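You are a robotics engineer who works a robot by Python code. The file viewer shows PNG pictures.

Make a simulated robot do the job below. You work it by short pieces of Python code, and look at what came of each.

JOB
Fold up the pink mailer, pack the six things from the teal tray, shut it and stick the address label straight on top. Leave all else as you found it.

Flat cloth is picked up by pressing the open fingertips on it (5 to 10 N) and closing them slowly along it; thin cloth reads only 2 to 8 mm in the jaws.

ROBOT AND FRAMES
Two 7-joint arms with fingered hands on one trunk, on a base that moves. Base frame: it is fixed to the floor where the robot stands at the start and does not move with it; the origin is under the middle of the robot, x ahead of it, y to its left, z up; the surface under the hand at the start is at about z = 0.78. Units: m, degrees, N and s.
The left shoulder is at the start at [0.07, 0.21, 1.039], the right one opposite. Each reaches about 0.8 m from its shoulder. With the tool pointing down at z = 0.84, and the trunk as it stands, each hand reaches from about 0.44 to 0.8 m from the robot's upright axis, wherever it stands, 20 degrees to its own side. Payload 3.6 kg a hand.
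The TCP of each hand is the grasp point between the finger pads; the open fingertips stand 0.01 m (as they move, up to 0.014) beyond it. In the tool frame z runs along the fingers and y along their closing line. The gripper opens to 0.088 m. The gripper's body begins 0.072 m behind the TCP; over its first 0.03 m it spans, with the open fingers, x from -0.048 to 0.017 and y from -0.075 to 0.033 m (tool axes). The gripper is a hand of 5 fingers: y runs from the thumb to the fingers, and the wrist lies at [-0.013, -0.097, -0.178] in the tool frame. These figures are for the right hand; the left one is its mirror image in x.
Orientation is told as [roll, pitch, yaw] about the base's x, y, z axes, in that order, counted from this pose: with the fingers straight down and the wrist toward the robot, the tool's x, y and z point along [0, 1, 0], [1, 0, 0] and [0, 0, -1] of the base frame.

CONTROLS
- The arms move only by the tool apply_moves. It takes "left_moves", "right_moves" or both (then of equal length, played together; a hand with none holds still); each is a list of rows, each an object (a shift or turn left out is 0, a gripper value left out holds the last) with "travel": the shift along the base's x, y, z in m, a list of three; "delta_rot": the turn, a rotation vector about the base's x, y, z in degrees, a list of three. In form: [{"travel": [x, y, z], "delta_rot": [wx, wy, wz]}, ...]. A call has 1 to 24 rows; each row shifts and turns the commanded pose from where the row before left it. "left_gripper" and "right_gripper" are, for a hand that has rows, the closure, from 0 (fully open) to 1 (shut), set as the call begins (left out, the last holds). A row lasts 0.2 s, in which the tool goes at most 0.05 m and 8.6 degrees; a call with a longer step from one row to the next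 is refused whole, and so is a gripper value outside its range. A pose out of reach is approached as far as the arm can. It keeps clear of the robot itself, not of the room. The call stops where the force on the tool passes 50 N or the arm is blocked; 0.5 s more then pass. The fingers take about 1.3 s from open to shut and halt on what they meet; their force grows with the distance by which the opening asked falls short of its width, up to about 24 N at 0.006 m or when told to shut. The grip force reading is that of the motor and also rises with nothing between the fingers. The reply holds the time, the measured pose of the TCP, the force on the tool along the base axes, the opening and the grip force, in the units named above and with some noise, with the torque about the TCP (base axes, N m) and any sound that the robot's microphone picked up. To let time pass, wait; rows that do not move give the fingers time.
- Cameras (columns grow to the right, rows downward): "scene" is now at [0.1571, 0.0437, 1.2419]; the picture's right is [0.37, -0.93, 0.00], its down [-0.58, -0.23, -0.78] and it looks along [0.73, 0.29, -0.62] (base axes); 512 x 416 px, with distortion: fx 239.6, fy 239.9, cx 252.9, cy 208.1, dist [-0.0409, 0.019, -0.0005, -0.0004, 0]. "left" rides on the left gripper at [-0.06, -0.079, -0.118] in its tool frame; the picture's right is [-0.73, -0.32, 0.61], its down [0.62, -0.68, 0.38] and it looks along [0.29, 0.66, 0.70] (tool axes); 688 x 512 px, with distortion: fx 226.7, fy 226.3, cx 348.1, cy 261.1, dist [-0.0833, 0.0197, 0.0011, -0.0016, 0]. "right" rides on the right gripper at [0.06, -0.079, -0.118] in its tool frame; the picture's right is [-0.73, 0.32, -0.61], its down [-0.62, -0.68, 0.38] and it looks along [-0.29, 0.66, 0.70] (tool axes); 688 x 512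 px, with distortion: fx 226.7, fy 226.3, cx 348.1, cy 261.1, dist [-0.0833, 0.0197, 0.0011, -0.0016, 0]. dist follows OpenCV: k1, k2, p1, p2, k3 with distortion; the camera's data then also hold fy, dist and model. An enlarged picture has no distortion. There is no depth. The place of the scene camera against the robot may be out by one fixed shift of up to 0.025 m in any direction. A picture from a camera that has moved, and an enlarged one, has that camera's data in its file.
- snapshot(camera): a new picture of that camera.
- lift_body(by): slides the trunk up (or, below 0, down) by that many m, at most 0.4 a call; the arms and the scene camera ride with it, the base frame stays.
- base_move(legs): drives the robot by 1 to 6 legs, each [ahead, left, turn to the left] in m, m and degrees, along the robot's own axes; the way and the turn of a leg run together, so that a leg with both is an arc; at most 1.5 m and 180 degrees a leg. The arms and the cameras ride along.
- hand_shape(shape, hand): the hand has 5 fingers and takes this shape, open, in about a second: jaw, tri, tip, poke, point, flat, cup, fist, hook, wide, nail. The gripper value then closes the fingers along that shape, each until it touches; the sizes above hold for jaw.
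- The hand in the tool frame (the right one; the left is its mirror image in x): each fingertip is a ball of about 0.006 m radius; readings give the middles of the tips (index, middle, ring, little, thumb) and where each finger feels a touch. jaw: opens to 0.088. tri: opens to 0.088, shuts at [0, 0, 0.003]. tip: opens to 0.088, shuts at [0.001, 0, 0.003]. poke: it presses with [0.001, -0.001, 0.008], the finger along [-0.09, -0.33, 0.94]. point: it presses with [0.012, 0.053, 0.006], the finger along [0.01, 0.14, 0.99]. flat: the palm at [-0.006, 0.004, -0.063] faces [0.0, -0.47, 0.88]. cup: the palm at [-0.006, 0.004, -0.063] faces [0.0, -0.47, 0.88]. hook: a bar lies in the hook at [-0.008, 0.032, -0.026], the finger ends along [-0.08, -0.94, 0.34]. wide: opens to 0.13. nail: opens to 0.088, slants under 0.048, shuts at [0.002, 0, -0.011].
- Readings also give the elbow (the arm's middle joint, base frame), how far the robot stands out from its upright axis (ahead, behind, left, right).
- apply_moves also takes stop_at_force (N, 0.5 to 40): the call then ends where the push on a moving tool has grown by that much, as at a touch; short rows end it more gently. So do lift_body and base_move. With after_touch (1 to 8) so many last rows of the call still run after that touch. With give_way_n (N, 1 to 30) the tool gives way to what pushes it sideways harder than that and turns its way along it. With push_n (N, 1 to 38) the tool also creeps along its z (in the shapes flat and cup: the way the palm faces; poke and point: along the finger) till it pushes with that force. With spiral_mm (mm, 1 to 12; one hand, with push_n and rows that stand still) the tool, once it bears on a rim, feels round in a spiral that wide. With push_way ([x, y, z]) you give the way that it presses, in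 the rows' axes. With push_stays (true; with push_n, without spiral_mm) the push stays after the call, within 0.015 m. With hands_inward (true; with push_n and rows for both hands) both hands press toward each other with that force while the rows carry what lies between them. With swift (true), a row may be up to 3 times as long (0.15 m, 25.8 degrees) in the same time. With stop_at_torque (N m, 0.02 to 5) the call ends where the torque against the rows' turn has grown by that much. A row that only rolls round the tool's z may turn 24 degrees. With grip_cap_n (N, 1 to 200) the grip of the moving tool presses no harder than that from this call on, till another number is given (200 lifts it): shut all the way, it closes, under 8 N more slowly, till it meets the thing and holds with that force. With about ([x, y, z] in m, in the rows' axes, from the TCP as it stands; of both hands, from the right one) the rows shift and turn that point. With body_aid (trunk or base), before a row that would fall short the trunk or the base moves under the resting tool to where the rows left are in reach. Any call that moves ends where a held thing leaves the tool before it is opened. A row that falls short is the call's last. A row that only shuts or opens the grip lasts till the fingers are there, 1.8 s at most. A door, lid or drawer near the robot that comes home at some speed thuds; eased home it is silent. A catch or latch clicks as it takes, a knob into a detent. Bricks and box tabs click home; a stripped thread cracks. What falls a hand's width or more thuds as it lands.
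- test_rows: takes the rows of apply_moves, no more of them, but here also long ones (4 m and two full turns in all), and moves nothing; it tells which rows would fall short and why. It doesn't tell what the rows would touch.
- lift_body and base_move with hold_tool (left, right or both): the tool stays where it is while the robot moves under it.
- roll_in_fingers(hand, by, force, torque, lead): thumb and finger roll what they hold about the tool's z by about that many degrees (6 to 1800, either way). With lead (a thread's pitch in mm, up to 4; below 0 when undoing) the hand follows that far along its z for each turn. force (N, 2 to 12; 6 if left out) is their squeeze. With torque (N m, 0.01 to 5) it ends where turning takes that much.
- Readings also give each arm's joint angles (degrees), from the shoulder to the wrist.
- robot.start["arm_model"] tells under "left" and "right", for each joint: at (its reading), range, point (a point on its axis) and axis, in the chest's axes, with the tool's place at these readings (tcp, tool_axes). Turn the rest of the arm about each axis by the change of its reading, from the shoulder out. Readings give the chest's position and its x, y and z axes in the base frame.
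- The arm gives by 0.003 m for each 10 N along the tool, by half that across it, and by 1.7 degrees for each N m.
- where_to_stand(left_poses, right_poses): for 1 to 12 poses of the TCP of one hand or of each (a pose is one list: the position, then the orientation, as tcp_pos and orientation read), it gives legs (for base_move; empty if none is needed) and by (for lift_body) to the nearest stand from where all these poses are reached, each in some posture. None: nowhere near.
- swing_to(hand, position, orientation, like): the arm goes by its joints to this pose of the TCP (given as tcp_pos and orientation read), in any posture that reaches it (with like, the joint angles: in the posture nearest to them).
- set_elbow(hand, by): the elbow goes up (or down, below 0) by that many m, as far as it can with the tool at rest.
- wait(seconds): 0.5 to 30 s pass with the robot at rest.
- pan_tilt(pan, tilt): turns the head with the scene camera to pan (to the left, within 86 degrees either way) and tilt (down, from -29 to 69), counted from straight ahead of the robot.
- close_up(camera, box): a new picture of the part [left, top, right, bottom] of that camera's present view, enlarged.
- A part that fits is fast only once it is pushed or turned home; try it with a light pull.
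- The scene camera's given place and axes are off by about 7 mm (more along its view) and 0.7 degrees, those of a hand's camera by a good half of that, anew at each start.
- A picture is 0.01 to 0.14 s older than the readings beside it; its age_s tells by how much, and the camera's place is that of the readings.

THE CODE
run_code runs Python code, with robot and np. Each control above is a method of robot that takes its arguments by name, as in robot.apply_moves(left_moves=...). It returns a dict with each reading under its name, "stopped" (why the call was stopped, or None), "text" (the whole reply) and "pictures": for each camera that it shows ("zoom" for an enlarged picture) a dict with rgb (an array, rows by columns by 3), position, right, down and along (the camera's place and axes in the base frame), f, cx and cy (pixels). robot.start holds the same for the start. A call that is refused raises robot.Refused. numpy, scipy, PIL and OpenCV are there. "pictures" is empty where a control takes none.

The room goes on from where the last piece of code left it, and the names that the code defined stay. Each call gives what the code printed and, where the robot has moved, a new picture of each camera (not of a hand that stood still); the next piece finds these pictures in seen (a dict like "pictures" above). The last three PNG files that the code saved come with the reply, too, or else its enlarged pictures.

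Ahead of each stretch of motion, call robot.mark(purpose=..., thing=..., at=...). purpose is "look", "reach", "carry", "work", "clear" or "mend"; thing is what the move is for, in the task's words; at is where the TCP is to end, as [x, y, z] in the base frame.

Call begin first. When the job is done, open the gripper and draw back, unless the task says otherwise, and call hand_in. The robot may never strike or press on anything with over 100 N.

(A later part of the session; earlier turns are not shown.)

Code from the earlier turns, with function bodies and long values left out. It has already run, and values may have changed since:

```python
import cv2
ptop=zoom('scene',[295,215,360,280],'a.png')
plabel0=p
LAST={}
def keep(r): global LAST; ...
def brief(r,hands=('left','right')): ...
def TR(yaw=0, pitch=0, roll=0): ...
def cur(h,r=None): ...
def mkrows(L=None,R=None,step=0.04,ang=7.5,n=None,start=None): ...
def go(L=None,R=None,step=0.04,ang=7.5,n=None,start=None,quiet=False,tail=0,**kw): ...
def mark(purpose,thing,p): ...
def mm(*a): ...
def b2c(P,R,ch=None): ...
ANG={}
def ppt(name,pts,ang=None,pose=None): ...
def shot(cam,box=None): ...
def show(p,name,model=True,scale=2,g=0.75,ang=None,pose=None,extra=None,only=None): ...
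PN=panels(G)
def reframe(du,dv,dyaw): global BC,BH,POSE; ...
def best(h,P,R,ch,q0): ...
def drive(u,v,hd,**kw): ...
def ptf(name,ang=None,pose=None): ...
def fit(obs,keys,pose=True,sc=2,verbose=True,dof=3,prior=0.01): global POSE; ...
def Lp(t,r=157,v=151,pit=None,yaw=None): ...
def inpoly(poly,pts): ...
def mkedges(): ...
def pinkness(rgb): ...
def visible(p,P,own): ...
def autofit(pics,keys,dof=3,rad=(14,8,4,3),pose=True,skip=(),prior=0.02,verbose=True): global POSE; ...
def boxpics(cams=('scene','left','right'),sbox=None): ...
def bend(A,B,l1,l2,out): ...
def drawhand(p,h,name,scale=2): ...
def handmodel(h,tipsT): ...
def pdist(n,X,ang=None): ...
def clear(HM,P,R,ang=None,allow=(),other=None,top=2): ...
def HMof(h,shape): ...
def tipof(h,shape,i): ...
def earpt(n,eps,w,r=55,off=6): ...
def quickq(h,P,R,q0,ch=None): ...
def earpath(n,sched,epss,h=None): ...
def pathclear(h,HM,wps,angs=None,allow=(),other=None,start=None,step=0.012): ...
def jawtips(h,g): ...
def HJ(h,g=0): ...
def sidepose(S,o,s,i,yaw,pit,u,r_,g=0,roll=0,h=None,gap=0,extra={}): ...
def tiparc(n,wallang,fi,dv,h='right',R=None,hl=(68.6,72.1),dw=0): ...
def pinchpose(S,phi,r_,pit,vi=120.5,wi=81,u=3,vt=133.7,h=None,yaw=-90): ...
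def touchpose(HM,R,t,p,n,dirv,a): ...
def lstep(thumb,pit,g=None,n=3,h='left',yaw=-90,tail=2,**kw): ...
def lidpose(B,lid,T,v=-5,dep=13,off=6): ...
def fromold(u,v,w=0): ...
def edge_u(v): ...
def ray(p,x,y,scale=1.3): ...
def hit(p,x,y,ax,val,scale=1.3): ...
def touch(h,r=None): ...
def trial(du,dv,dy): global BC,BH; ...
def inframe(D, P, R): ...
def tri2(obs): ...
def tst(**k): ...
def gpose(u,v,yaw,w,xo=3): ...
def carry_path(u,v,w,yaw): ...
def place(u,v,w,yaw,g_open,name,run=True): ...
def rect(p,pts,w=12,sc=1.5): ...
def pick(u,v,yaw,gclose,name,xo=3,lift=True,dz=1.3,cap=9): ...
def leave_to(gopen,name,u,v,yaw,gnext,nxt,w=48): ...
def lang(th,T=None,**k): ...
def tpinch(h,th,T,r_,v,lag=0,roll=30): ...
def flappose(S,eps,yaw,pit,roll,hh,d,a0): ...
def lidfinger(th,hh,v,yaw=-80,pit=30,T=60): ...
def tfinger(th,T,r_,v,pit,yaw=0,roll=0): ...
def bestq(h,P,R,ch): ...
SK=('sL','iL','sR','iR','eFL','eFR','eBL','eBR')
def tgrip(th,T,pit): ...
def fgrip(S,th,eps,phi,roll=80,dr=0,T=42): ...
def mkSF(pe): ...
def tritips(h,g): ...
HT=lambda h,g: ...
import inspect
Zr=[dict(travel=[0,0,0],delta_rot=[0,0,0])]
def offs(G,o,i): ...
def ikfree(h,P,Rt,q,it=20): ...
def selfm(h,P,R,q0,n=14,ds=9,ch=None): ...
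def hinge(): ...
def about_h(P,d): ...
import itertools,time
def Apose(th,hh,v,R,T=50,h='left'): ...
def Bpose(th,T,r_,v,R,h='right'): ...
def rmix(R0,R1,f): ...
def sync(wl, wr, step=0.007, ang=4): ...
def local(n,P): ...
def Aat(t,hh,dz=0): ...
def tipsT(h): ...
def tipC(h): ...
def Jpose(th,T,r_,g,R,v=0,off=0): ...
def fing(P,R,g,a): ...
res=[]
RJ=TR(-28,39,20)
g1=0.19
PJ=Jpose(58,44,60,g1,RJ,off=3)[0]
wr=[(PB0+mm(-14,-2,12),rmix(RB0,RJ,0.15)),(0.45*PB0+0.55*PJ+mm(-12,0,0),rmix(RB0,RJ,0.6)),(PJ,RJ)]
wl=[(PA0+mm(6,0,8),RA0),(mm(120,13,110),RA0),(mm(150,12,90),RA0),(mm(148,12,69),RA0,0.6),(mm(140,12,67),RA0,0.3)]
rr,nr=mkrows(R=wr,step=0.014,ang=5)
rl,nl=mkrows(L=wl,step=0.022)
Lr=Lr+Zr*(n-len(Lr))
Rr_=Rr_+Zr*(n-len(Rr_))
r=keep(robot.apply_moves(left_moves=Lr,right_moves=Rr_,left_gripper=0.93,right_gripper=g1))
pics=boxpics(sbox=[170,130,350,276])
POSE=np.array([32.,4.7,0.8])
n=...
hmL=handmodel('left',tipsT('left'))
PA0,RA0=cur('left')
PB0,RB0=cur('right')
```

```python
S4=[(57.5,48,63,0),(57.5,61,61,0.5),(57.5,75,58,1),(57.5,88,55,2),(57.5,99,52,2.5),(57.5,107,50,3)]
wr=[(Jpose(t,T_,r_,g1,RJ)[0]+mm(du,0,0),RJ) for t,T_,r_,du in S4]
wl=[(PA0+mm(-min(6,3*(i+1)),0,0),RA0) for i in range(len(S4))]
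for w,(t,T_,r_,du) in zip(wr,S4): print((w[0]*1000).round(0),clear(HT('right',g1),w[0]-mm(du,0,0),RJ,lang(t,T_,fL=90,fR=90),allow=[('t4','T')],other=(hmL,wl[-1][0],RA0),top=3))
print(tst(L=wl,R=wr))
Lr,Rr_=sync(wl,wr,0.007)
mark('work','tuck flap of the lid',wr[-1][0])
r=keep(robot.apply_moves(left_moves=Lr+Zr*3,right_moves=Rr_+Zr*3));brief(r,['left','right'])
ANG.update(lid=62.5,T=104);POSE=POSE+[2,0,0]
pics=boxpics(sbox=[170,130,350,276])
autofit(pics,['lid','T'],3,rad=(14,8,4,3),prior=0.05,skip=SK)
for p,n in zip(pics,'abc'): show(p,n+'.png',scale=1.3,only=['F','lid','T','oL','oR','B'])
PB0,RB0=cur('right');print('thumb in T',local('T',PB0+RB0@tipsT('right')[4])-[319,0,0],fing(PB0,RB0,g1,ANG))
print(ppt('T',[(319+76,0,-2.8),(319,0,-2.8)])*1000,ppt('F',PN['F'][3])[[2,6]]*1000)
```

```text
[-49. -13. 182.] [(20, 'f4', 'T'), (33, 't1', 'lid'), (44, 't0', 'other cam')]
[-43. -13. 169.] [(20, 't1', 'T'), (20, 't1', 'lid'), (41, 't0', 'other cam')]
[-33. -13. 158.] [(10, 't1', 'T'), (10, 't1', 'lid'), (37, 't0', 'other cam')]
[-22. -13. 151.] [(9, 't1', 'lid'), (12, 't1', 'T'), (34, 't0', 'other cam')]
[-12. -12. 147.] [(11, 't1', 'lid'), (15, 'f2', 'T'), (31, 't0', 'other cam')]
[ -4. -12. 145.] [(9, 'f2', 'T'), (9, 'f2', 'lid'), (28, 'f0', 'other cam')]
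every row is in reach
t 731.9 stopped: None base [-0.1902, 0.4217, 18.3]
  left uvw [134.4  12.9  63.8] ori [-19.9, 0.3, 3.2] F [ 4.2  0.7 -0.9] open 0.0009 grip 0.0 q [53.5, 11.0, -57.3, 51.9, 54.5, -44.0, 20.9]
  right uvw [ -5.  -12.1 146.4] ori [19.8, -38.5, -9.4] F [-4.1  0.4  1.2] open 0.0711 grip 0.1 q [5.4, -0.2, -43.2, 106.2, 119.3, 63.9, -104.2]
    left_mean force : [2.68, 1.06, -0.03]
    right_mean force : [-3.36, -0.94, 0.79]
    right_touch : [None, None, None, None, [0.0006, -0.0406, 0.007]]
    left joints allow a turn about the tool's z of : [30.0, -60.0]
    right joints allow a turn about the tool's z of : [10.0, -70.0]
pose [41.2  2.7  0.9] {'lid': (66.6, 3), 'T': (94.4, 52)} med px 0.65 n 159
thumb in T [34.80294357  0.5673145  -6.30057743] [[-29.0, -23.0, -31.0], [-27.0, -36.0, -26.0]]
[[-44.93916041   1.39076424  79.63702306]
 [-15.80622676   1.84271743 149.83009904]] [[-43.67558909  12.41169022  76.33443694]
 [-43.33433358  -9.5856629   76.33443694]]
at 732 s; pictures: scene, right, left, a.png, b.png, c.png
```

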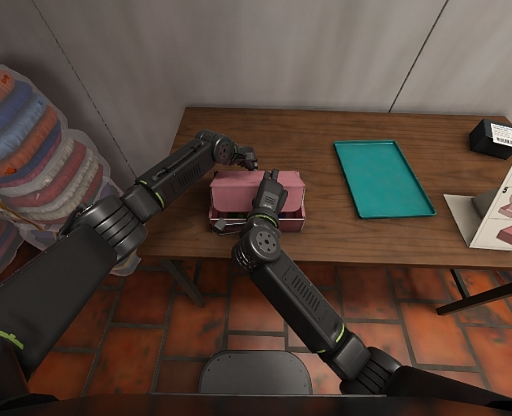

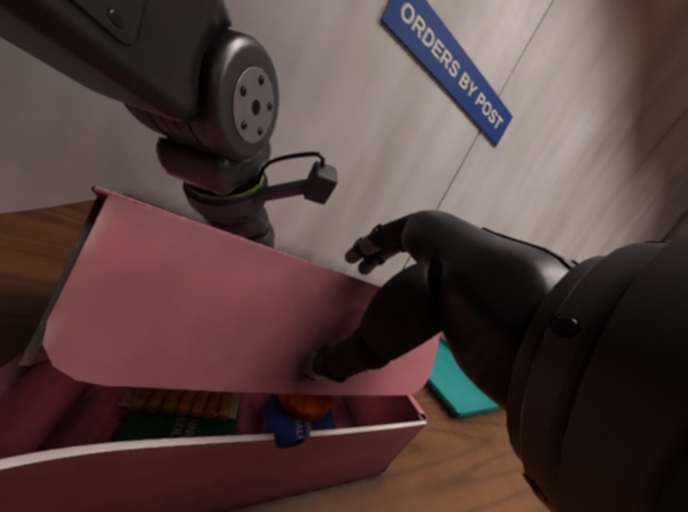

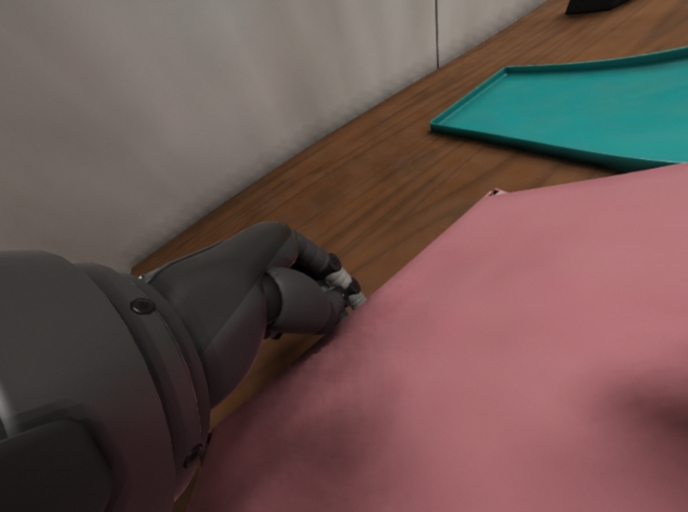

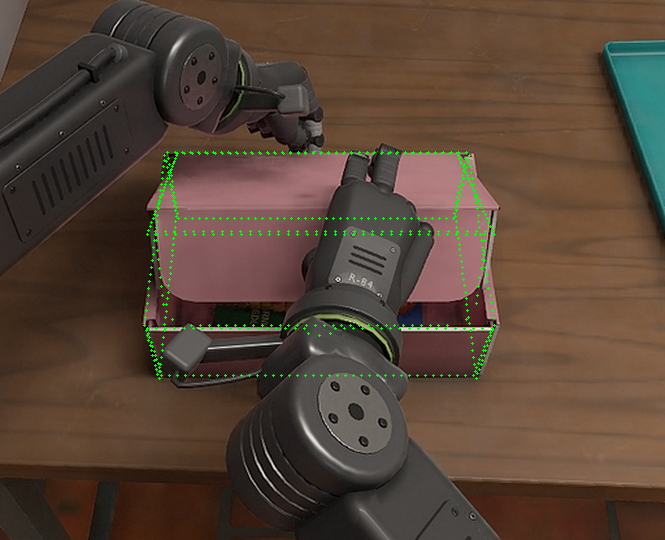

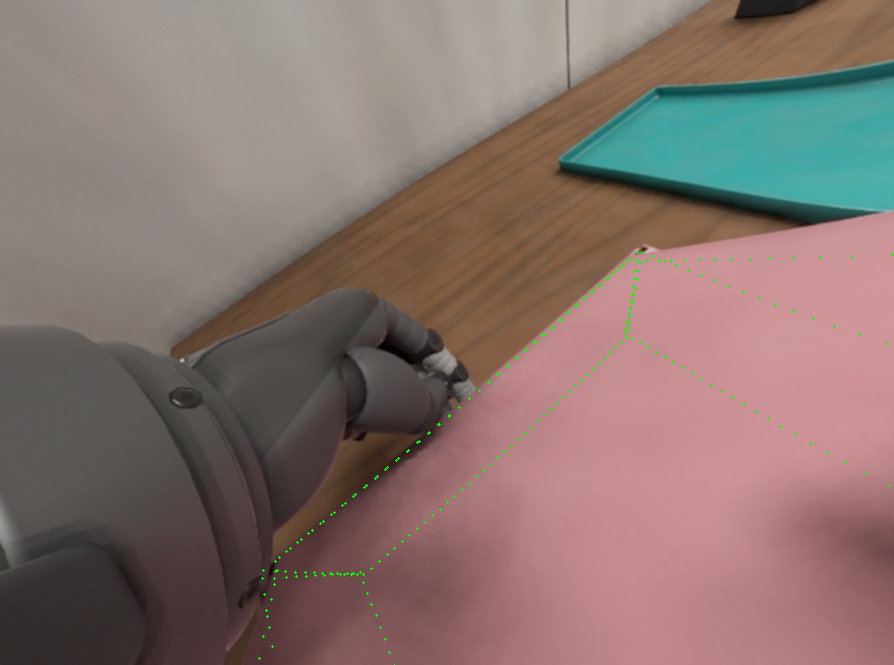

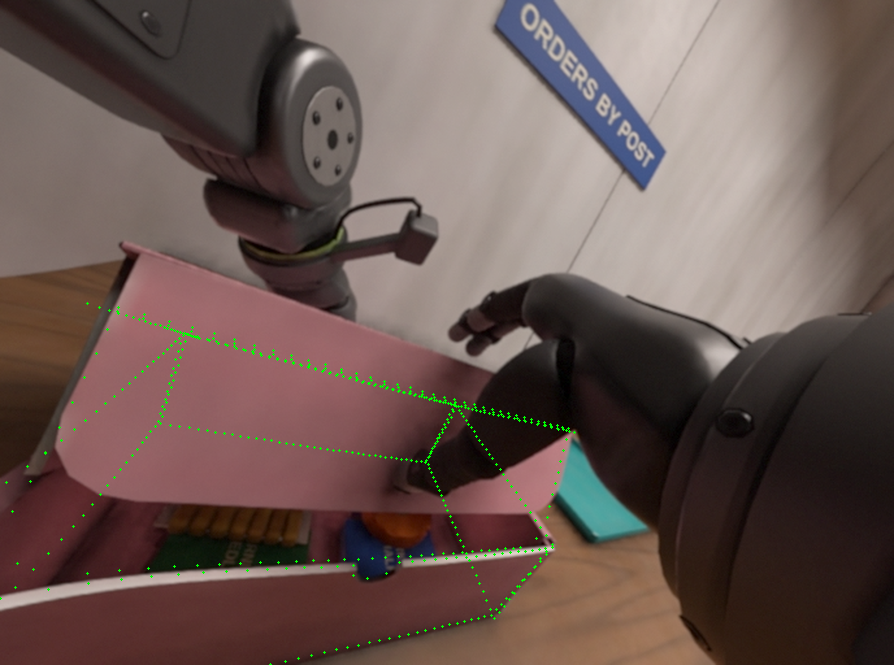

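```python
ANG.update(lid=56,T=98)
autofit(pics,['lid','T'],3,rad=(14,8,4,3),prior=0.05,skip=SK)
for p,n in zip(pics,'abc'): show(p,n+'.png',scale=1.3,only=['F','lid','T','oL','oR','B'])
PB0,RB0=cur('right');print('thumb in T',local('T',PB0+RB0@tipsT('right')[4])-[319,0,0],fing(PB0,RB0,g1,ANG))
print(ppt('T',[(319+76,0,-2.8),(319,0,-2.8)])*1000,ppt('F',PN['F'][3])[[2,6]]*1000)
print(tipsT('right'))
```

```text
pose [41.1  2.8  0.8] {'lid': (58.5, 4), 'T': (98.7, 60)} med px 0.83 n 169
thumb in T [57.28373534  0.36605938 -5.80335057] [[-25.0, -23.0, -12.0], [-24.0, -36.0, -7.0]]
[[-37.96551254   1.70766568 100.91336202]
 [ -4.3617117    2.18421133 169.079024  ]] [[-43.74831574  12.62676405  76.33443694]
 [-43.43635847  -9.37102408  76.33443694]]
[[ 0.007   0.0425  0.0032]
 [-0.0063  0.0418  0.0025]
 [-0.0207 -0.0058 -0.0471]
 [-0.0308 -0.0071 -0.0526]
 [-0.0008 -0.0412  0.002 ]]
at 732 s; pictures: a.png, b.png, c.png
```

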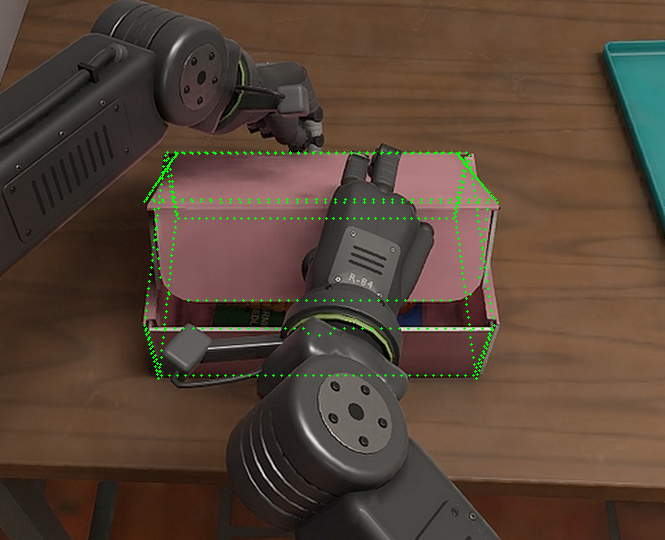

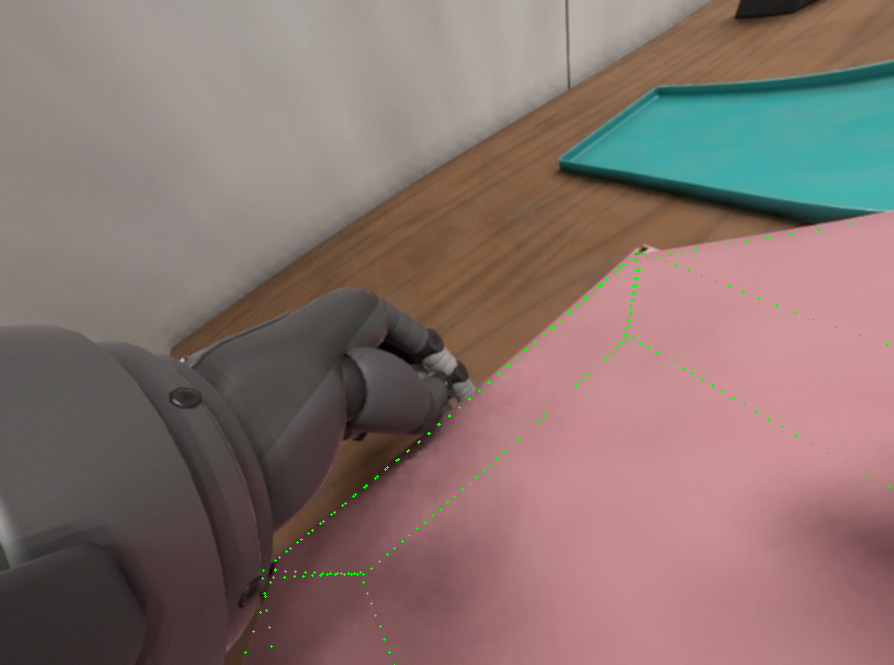

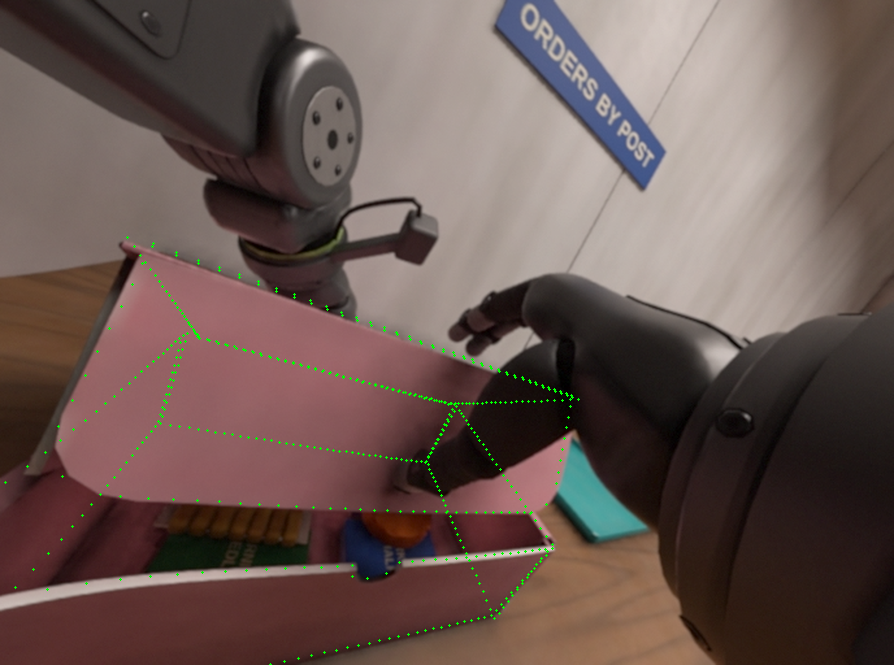

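```python
g2=0.38
tb=PB0+RB0@tritips('right',g2)[4];print('thumb',tb*1000)
dw=tb[2]*1000-86
wr=[(PB0+mm(0,2,-1),RB0,0.1),(PB0+mm(-1,2,-18),RB0),(PB0+mm(-4,2,-dw),RB0)]
for t,T_,w in ((62,103,wr[1]),(70,101,wr[2])):
    a=lang(t,T_,fL=90,fR=90);Rm,tt=ptf('T',a)
    print(((w[0]+RB0@tritips('right',g2)[4])*1000-tt)@Rm-[319,0,0],fing(w[0],RB0,g2,a),clear(HT('right',g2),w[0],RB0,a,allow=[('t4','T'),('t0','lid'),('t1','lid')],other=(hmL,*cur('left')),top=3))
rows,n=mkrows(R=wr,step=0.005)
r=keep(robot.apply_moves(right_moves=rows['right_moves']+Zr*2,right_gripper=g2,stop_at_force=8));brief(r,['left','right'])
ANG.update(lid=72,T=100)
pics=boxpics(sbox=[170,130,350,276])
autofit(pics,['lid','T'],3,rad=(14,8,4,3),prior=0.05,skip=SK)
for p,n in zip(pics,'abc'): show(p,n+'.png',scale=1.3,only=['F','lid','T','oL','oR','B'])
PB1,RB1=cur('right');print('thumb in T',local('T',PB1+RB1@tipsT('right')[4])-[319,0,0],fing(PB1,RB1,g2,ANG))
print(ppt('T',[(319+76,0,-2.8),(319,0,-2.8)])*1000,ppt('F',PN['F'][3])[[2,6]]*1000)
```

```text
thumb [-24.40362256   0.16991919 121.48960557]
[49.93504411  0.28408099 -0.61986143] [[-34.0, -18.0, -4.0], [-33.0, -31.0, 1.0]] [(3, 'f2', 'T'), (3, 'f2', 'lid'), (28, 't4', 'F')]
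[46.04941797  0.32662062 -0.32874211] [[-40.0, -18.0, -4.0], [-38.0, -31.0, 1.0]] [(0, 'f2', 'T'), (0, 'f2', 'lid'), (14, 't4', 'F')]
t 735.5 stopped: None base [-0.1902, 0.4217, 18.3]
  left uvw [134.1  12.7  63.7] ori [-19.9, 0.3, 3.2] F [ 2.5  1.8 -0.3] open 0.0009 grip 0.0 q [53.5, 10.9, -57.3, 51.8, 54.5, -44.0, 20.8]
  right uvw [ -9.4 -11.3 113. ] ori [19.8, -38.8, -9.4] F [-5.  -1.2  2.2] open 0.0368 grip 0.5 q [4.0, 0.5, -44.0, 101.1, 115.2, 61.4, -97.2]
    left_mean force : [3.07, 1.19, -0.43]
    right_mean force : [-3.85, -2.57, 3.19]
    right_touch : [None, [-0.0094, 0.0231, 0.0079], None, None, [-0.0009, -0.0225, 0.0044]]
    right joints allow a turn about the tool's z of : [10.0, -70.0]
pose [41.7  1.5  1. ] {'lid': (78.1, 7), 'T': (99.6, 24)} med px 0.86 n 139
thumb in T [24.45284389 -3.73714126 -0.46205954] [[-40.0, -17.0, -15.0], [-37.0, -31.0, -11.0]]
[[-34.59456643   0.16340407  43.99108578]
 [-26.95425863   0.29225259 119.60595928]] [[-43.19838706  11.01987069  76.33443694]
 [-42.82742499 -10.97700153  76.33443694]]
at 736 s; pictures: scene, right, a.png, b.png, c.png
```

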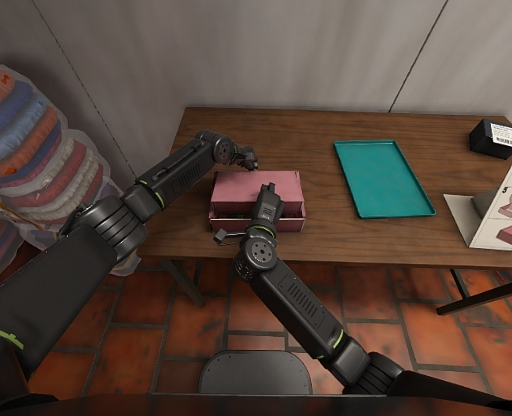

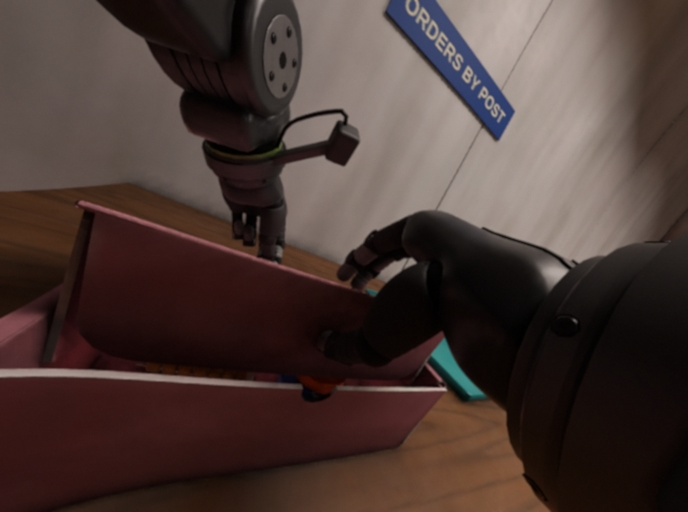

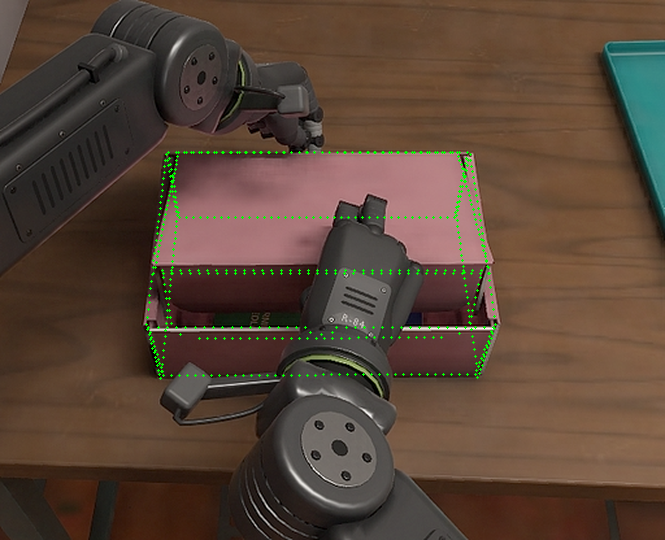

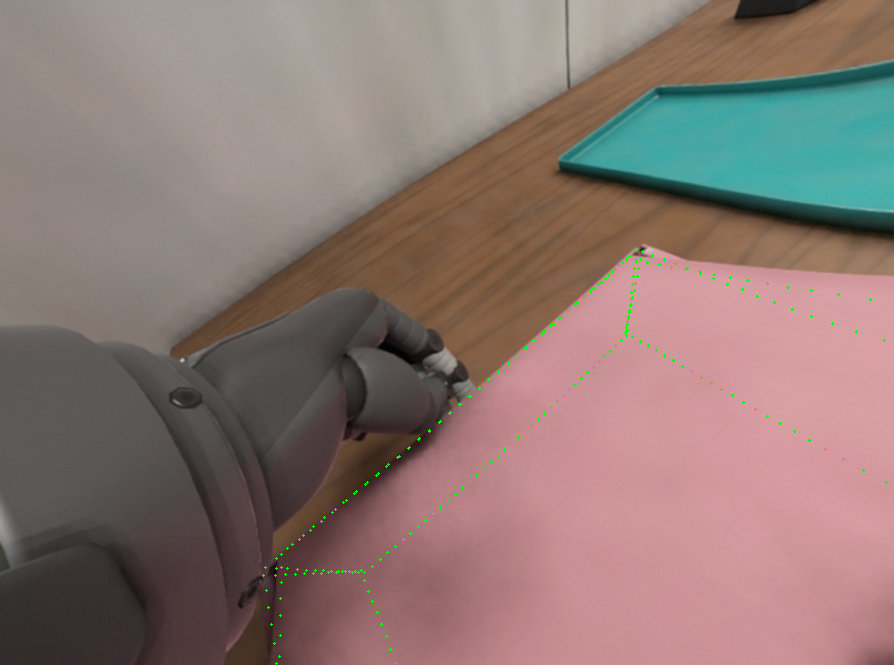

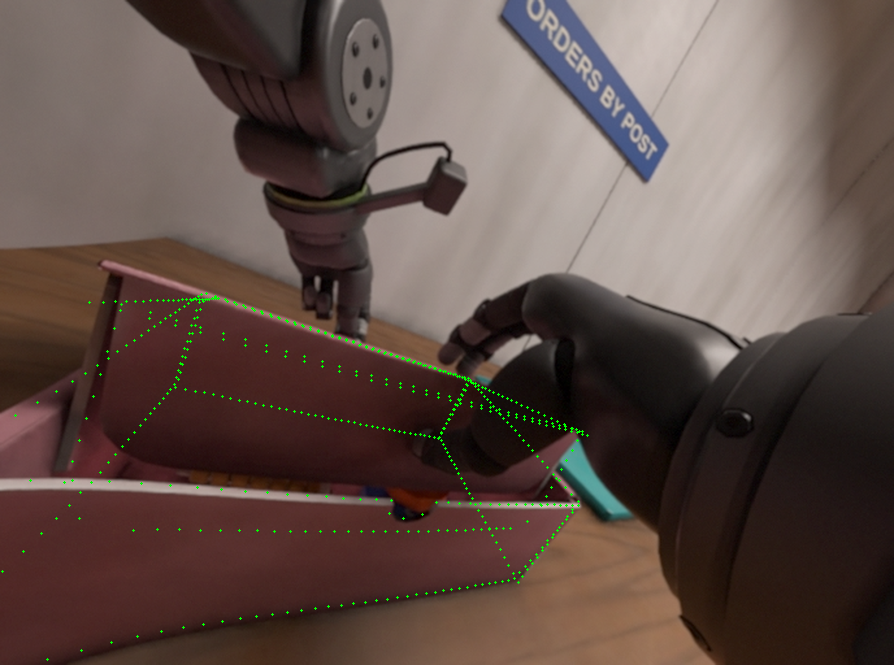

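```python
ANG.update(lid=73,T=114);POSE=np.array([41.5,2.,0.9])
for t in (67,69,71):print(t,fing(PB1,RB1,g2,lang(t,114)))
g3=0.10
print('thumb now',(PB1+RB1@tipsT('right')[4])*1000)
w1=PB1+mm(-22,-2,5);w2=w1+mm(-3,0,-14);w3=w1+mm(-9,0,-50)
H3=HT('right',g3)
for w,t,T_ in ((w1,69,94),(w2,70,93),(w1+mm(-7,0,-32),78,89),(w3,86,87),(w3+mm(0,0,-9),90,87)):
    a=lang(t,T_,fL=90,fR=90);print(t,((w+RB1@tritips('right',g3)[4])*1000).round(0),fing(w,RB1,g3,a),clear(H3,w,RB1,a,allow=[('t0','lid'),('t1','lid')],other=(hmL,*cur('left')),top=3))
print(tst(R=[(w1,RB1),(w2,RB1),(w3+mm(0,0,-12),RB1)]))
show(pics[2],'c.png',scale=1.3,only=['F','lid','T'],ang=lang(69.5,116))
```

```text
67 [[-38.0, -18.0, 0.0], [-36.0, -31.0, 5.0]]
69 [[-38.0, -18.0, -4.0], [-36.0, -31.0, 1.0]]
71 [[-39.0, -18.0, -8.0], [-37.0, -31.0, -3.0]]
thumb now [-27.02373428  -3.44659172  95.04196162]
69 [-61.   3.  88.] [[-19.0, -24.0, -12.0], [-17.0, -37.0, -7.0]] [(14, 'f0', 'T'), (14, 'f0', 'lid'), (14, 't4', 'F')]
70 [-64.   3.  74.] [[-21.0, -24.0, 0.0], [-19.0, -37.0, 5.0]] [(2, 'f0', 'lid'), (3, 'f0', 'T'), (13, 't4', 'F')]
78 [-68.   3.  56.] [[-24.0, -24.0, -1.0], [-21.0, -37.0, 4.0]] [(5, 'f0', 'lid'), (7, 'f0', 'T'), (17, 't4', 'F')]
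86 [-70.   3.  38.] [[-25.0, -24.0, -1.0], [-22.0, -37.0, 3.0]] [(8, 'f0', 'lid'), (11, 'f0', 'T'), (15, 'f2', 'F')]
90 [-70.   3.  29.] [[-26.0, -24.0, -2.0], [-23.0, -37.0, 2.0]] [(9, 'f2', 'F'), (10, 'f0', 'lid'), (13, 'f0', 'T')]
every row is in reach
at 736 s; pictures: scene, c.png
```

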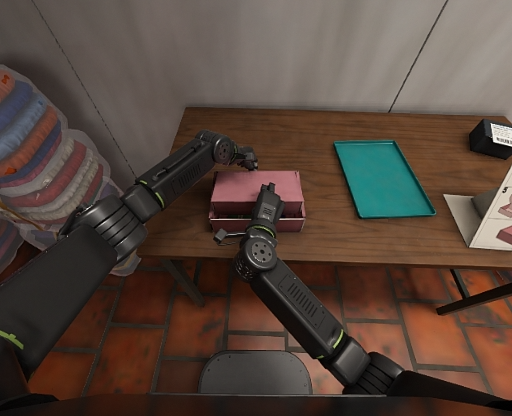

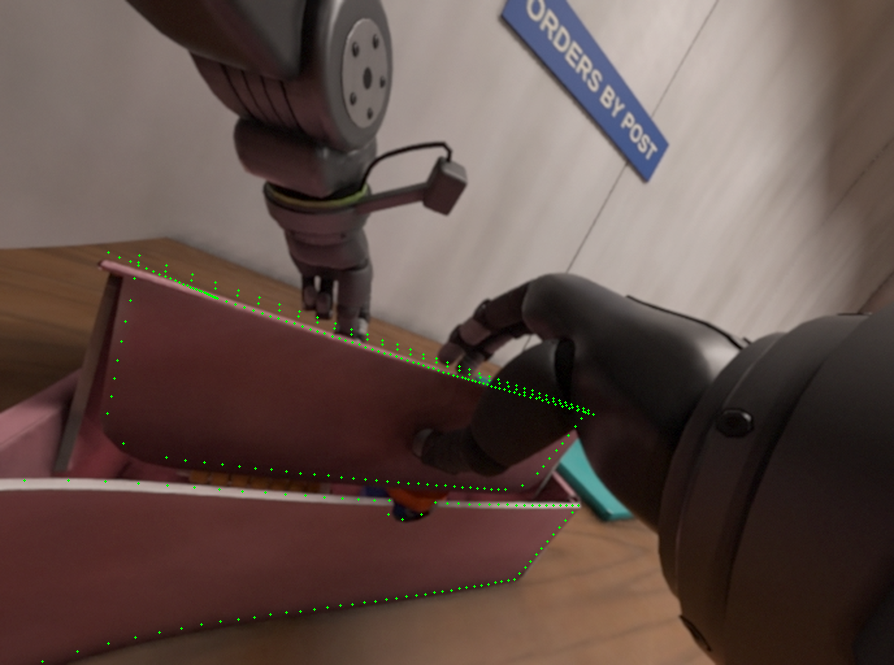

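```python
w1=PB1+mm(-20,-1,2)
mark('work','lid of the mailer',w1+mm(-8,0,-58))
r=go(R=[(w1,RB1),(w1+mm(-2,0,-9),RB1)],step=0.006,right_gripper=g3)
p1=shot('right');show(p1,'b.png',scale=1.0,model=False)
if not r['stopped'] and abs(np.array(r['right_wrist_force'])).max()<6:
    r=go(R=[(w1+mm(-6,0,-30),RB1),(w1+mm(-8,0,-48),RB1),(w1+mm(-8,0,-62),RB1,0.5)],step=0.005,stop_at_force=10);brief(r,['left'])
    P2,R2=cur('right');print([((P2+R2@t)*1000).round(1) for t in tipsT('right')[[0,1,4]]],touch('right'))
    show(shot('scene',[170,130,350,276]),'a.png',scale=1.6,model=False)
```

```text
t 737.2 stopped: None base [-0.1903, 0.4217, 18.3]
  right uvw [-31.  -13.5 104.2] ori [19.9, -38.7, -9.5] F [-0.4 -0.3 -0.3] open 0.0794 grip 0.1 q [0.7, 1.7, -45.4, 103.2, 112.7, 62.0, -95.5]
    right joints allow a turn about the tool's z of : [20.0, -80.0]
t 740.7 stopped: None base [-0.1903, 0.4217, 18.3]
  right uvw [-36.6  -9.5  54.4] ori [20.0, -39.1, -9.5] F [-1.8  0.1  3.8] open 0.0794 grip 0.0 q [0.1, 2.0, -46.6, 93.6, 106.1, 59.6, -83.7]
    right_touch : [None, [-0.0105, 0.0465, 0.0084], None, None, None]
    right joints allow a turn about the tool's z of : [20.0, -90.0]
t 740.7 stopped: None base [-0.1903, 0.4217, 18.3]
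  left uvw [134.6  11.3  64.4] ori [-19.9, 0.4, 3.2] F [0.4 0.5 0.1] open 0.0009 grip 0.1 q [53.5, 11.0, -57.3, 52.0, 54.4, -44.0, 21.0]
    right_touch : [None, [-0.0105, 0.0465, 0.0084], None, None, None]
    right joints allow a turn about the tool's z of : [20.0, -90.0]
[array([ -0.9, -19.6,  81.8]), array([ -5. , -32.1,  79.2]), array([-67. ,   7. ,  23.9])] [None, [-1.5, -35.8, 74.8], None, None, None]
at 741 s; pictures: scene, right, b.png, a.png
```

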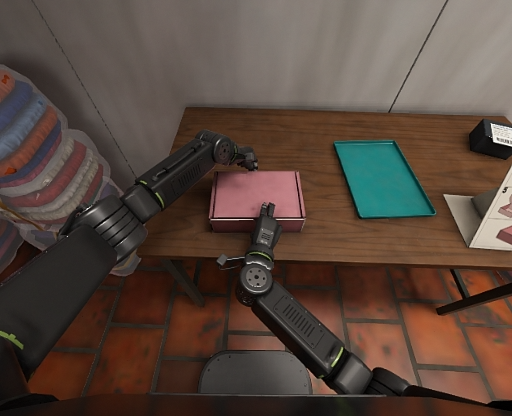

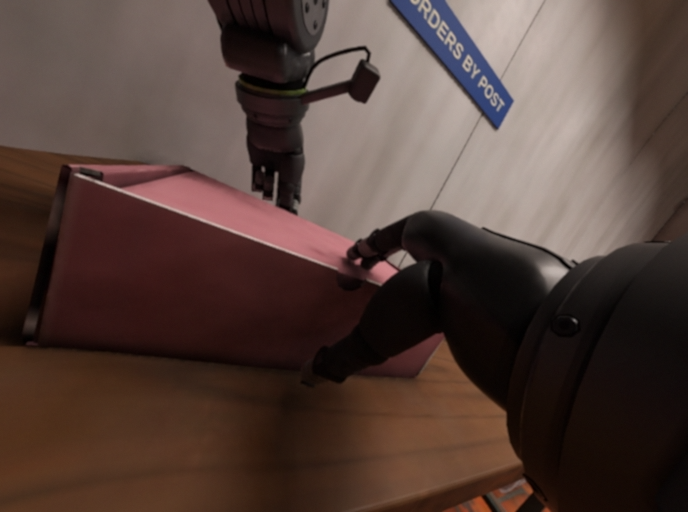

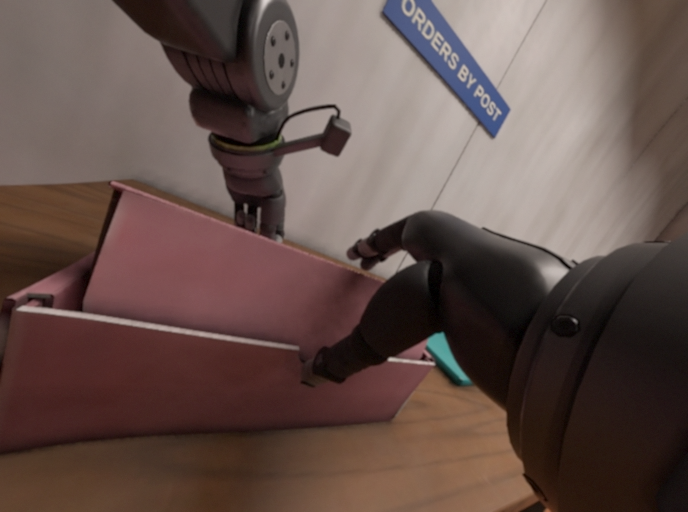

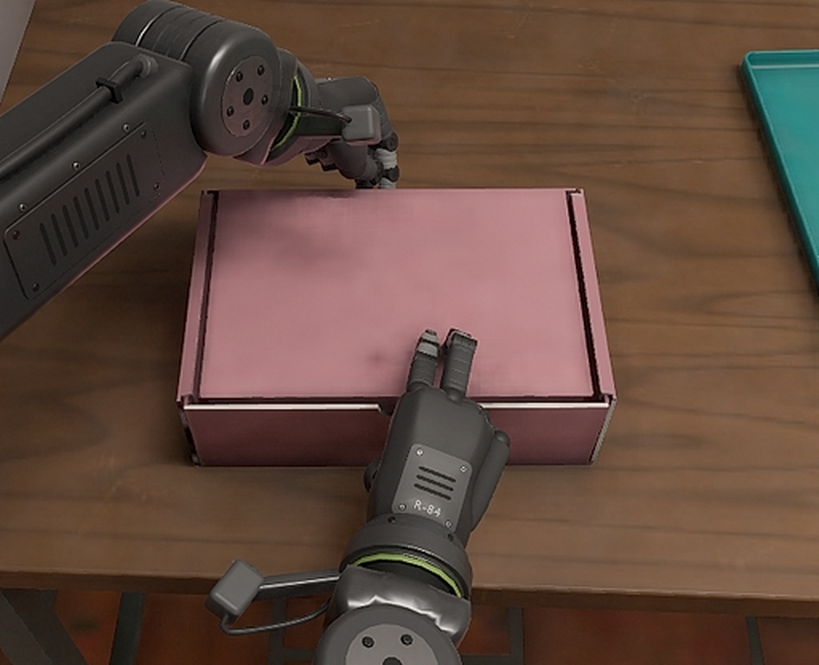

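```python
pd1=shot('scene',[442,105,512,162]);show(pd1,'a.png',scale=1.8,model=False)
show(ptop,'b.png',scale=1.5,model=False)
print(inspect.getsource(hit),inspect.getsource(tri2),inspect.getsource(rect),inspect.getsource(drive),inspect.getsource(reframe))
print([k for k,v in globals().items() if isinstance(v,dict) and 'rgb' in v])
```

```text
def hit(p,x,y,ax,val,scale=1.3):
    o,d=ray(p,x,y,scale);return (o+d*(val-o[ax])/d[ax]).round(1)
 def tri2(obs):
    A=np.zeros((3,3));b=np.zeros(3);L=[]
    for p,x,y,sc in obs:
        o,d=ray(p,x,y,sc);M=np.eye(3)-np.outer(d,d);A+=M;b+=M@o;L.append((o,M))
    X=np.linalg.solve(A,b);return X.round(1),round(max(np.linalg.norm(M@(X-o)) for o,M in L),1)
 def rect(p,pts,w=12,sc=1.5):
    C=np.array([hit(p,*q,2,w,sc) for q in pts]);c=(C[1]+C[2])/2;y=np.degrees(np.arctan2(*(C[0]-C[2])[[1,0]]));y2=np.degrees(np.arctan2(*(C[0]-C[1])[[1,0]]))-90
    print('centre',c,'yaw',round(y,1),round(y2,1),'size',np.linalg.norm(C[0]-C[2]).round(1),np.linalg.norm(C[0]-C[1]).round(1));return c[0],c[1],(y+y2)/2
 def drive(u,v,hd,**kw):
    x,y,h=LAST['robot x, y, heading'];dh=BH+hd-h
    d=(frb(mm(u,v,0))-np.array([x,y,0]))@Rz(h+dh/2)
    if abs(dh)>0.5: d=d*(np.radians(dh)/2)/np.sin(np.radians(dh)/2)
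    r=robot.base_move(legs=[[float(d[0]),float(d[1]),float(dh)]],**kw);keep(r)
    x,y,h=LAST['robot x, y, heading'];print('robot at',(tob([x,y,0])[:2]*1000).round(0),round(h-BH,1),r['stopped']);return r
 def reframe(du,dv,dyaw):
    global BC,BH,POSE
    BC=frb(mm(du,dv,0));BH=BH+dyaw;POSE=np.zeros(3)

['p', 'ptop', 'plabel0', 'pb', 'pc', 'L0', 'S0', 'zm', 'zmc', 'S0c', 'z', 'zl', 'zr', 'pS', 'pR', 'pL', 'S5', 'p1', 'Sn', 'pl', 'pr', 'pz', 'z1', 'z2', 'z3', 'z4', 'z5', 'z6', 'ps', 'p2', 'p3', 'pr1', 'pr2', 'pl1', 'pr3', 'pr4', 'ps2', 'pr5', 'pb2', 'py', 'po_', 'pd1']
at 741 s; pictures: a.png, b.png
```

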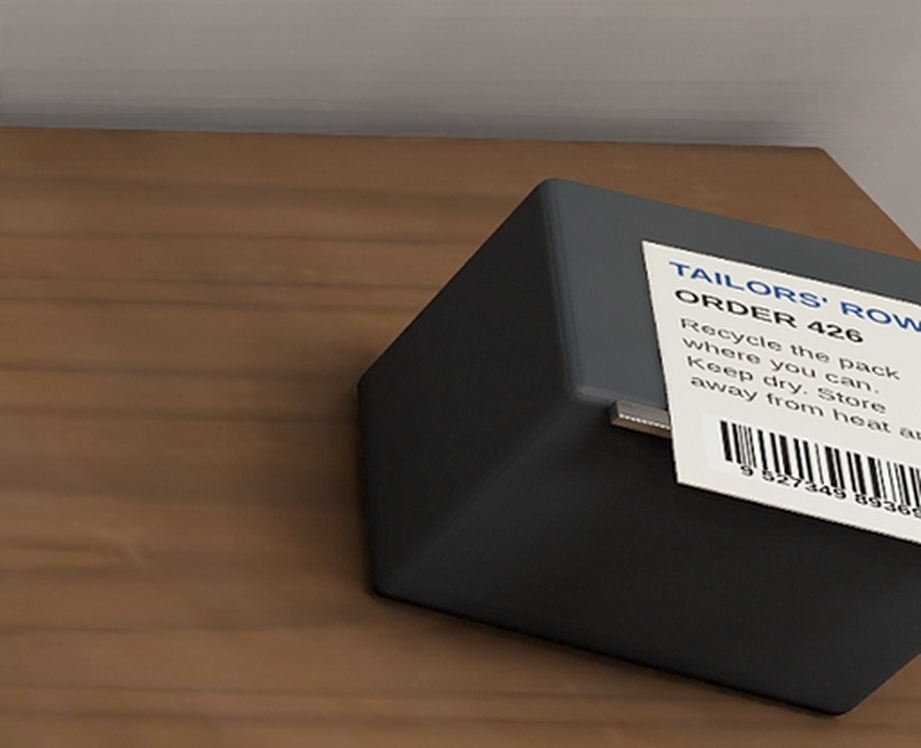

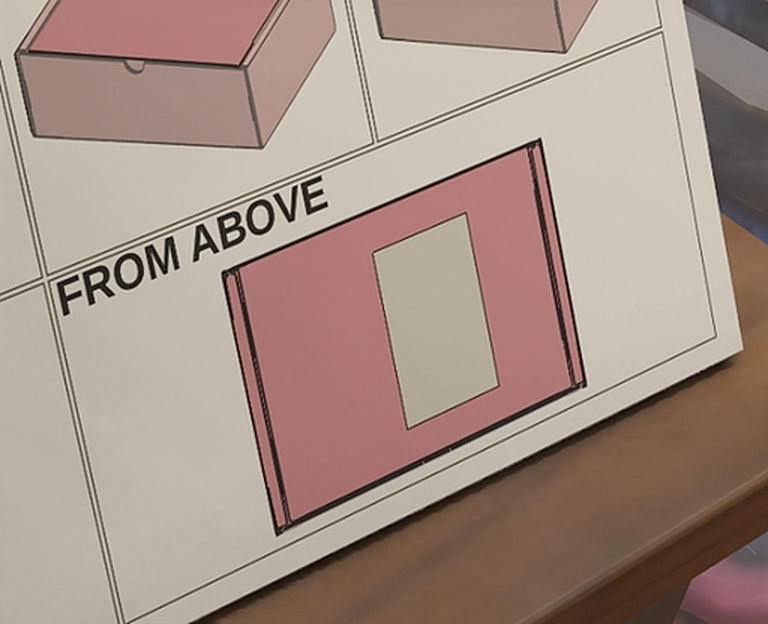

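```python
src=np.float32([[222,272],[541,139],[587,386],[277,535]]);dst=np.float32([[85,131],[85,-131],[-85,-131],[-85,131]])
Hm=cv2.getPerspectiveTransform(src,dst)
lab=cv2.perspectiveTransform(np.float32([[[373,254],[466,212],[499,385],[408,430]]]),Hm)[0];print(lab.round(1),lab.mean(0))
show(plabel0,'a.png',scale=1.8,model=False);print(plabel0['position'],plabel0['f'])
show(shot('scene'),'b.png',scale=2,model=False)
```

```text
[[ 57.8  18.5]
 [ 59.2 -59.6]
 [-57.8 -59.4]
 [-59.1  18.5]] [  0.02545929 -20.51839   ]
[0.3591 0.2866 1.1969] 976.1
at 741 s; pictures: a.png, b.png
```

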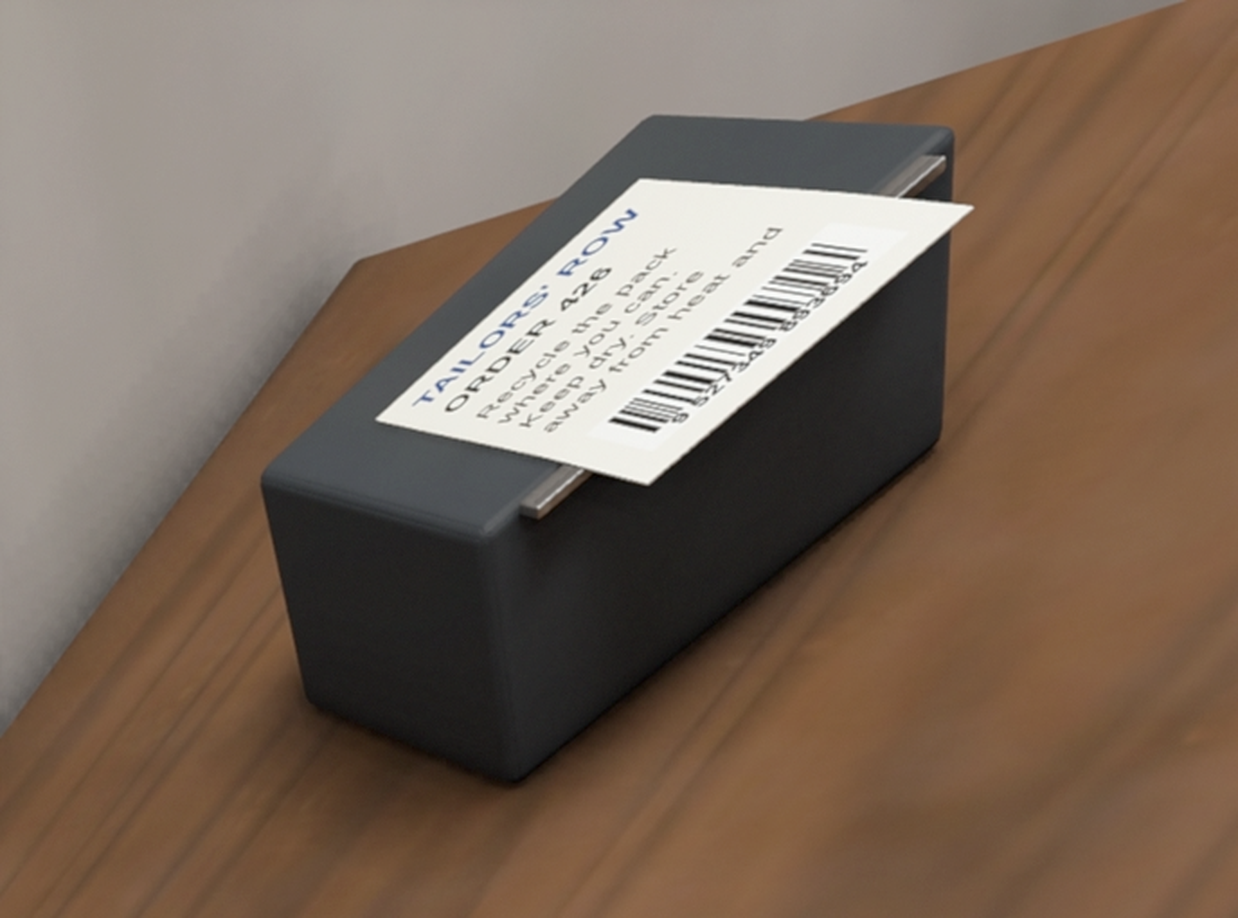

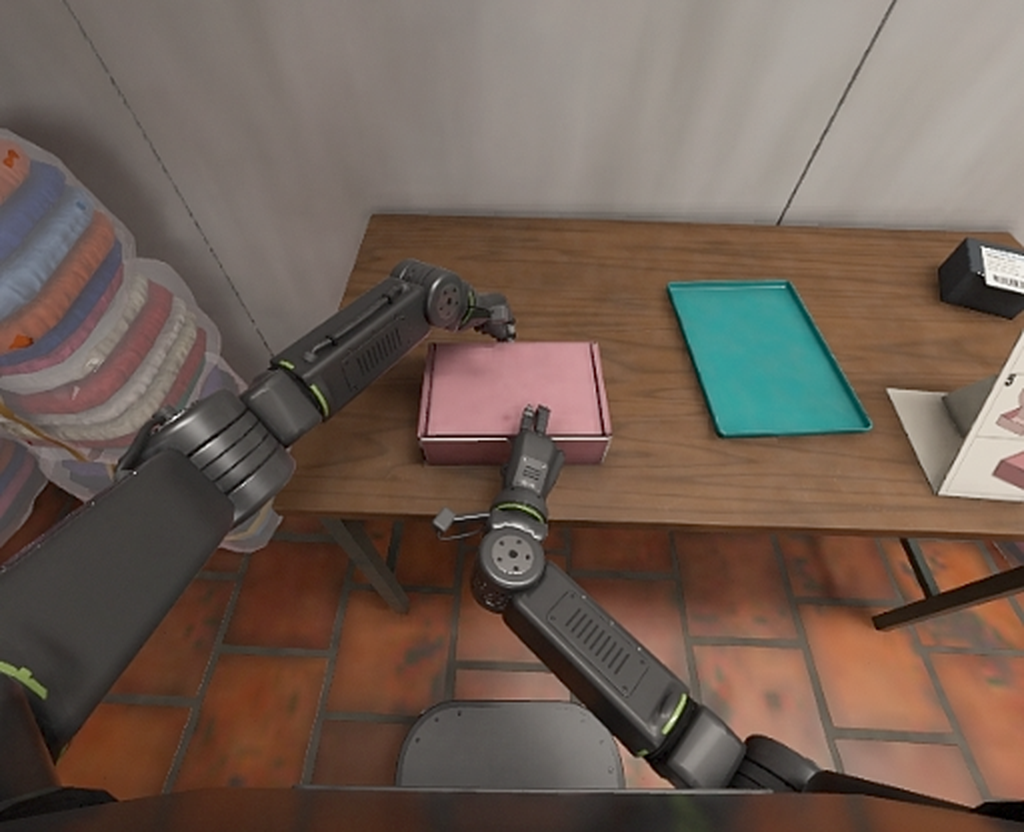

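```python
pairs={'lab back-left':((376,420),(643,240)),'lab front-left':((649,485),(678,483)),'top back-left':((262,478),(545,180)),'top front-left':((487,533),(577,397)),'bottom front-left':((518,783),(378,595)),'bottom front-right':((941,440),(840,714)),'bar left':((536,513),(617,418))}
for k,(a,b) in pairs.items(): print(k,tri2([(plabel0,*a,1.8),(pd1,*b,1.8)]))
for w in (70,76,82):
    C=np.array([hit(plabel0,*q,2,w,1.8) for q in [(376,420),(649,485),(974,206),(640,179)]])
    print(w,C.tolist(),[round(np.linalg.norm(C[i]-C[(i+1)%4]),1) for i in range(4)],np.degrees(np.arctan2(*(C[0]-C[1])[[1,0]])).round(1),np.degrees(np.arctan2(*(C[3]-C[2])[[1,0]])).round(1),np.degrees(np.arctan2(*(C[1]-C[2])[[1,0]])).round(1))
ps=shot('scene')
for nm,q in {'stand back-left':(888,389),'stand front-left':(936,493),'table back right':(1008,233),'table back left':(372,214),'edge l':(300,511),'edge r':(1020,533),'tray':(872,429)}.items(): print(nm,hit(ps,*q,2,-2.7,2))
print([edge_u(v) for v in (0,-400,-800)],LAST['robot x, y, heading'],LAST['chest position'])
print(LAST['trunk travel left (down, up)'])
```

```text
lab back-left (array([ 371.3, -842.4,   80.4]), np.float64(8.2))
lab front-left (array([ 275.4, -802.2,   75.1]), np.float64(7.7))
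top back-left (array([ 366.2, -793.7,  103.6]), np.float64(7.9))
top front-left (array([ 310.8, -795.6,   75.5]), np.float64(7.3))
bottom front-left (array([ 292.1, -770.7,   25.3]), np.float64(7.7))
bottom front-right (array([ 2.688e+02, -9.054e+02,  4.000e-01]), np.float64(8.8))
bar left (array([ 298.3, -796.3,   78.1]), np.float64(7.8))
70 [[378.8, -844.1, 70.0], [277.2, -796.6, 70.0], [246.1, -862.9, 70.0], [347.0, -909.7, 70.0]] [np.float64(112.2), np.float64(73.2), np.float64(111.2), np.float64(72.9)] -25.1 -24.9 64.9
76 [[371.4, -834.7, 76.0], [271.5, -788.0, 76.0], [241.0, -853.1, 76.0], [340.2, -899.1, 76.0]] [np.float64(110.3), np.float64(71.9), np.float64(109.3), np.float64(71.6)] -25.1 -24.9 64.9
82 [[364.0, -825.3, 82.0], [265.9, -779.4, 82.0], [236.0, -843.3, 82.0], [333.3, -888.5, 82.0]] [np.float64(108.3), np.float64(70.5), np.float64(107.3), np.float64(70.3)] -25.1 -24.9 64.9
stand back-left [ 108.  -605.2   -2.7]
stand front-left [ -76.6 -590.6   -2.7]
table back right [  534.6 -1047.8    -2.7]
table back left [578.4 310.6  -2.7]
edge l [-115.5  289.3   -2.7]
edge r [-133.7 -673.5   -2.7]
tray [  29.8 -546.3   -2.7]
[np.float64(-120.99544416086052), np.float64(-133.07740420326533), np.float64(-145.15936424567016)] [-0.1903, 0.4217, 18.3] [-0.1854, 0.4236, 1.2268]
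[-0.763, 0.177]
at 741 s; pictures: none, as the robot has not moved
```

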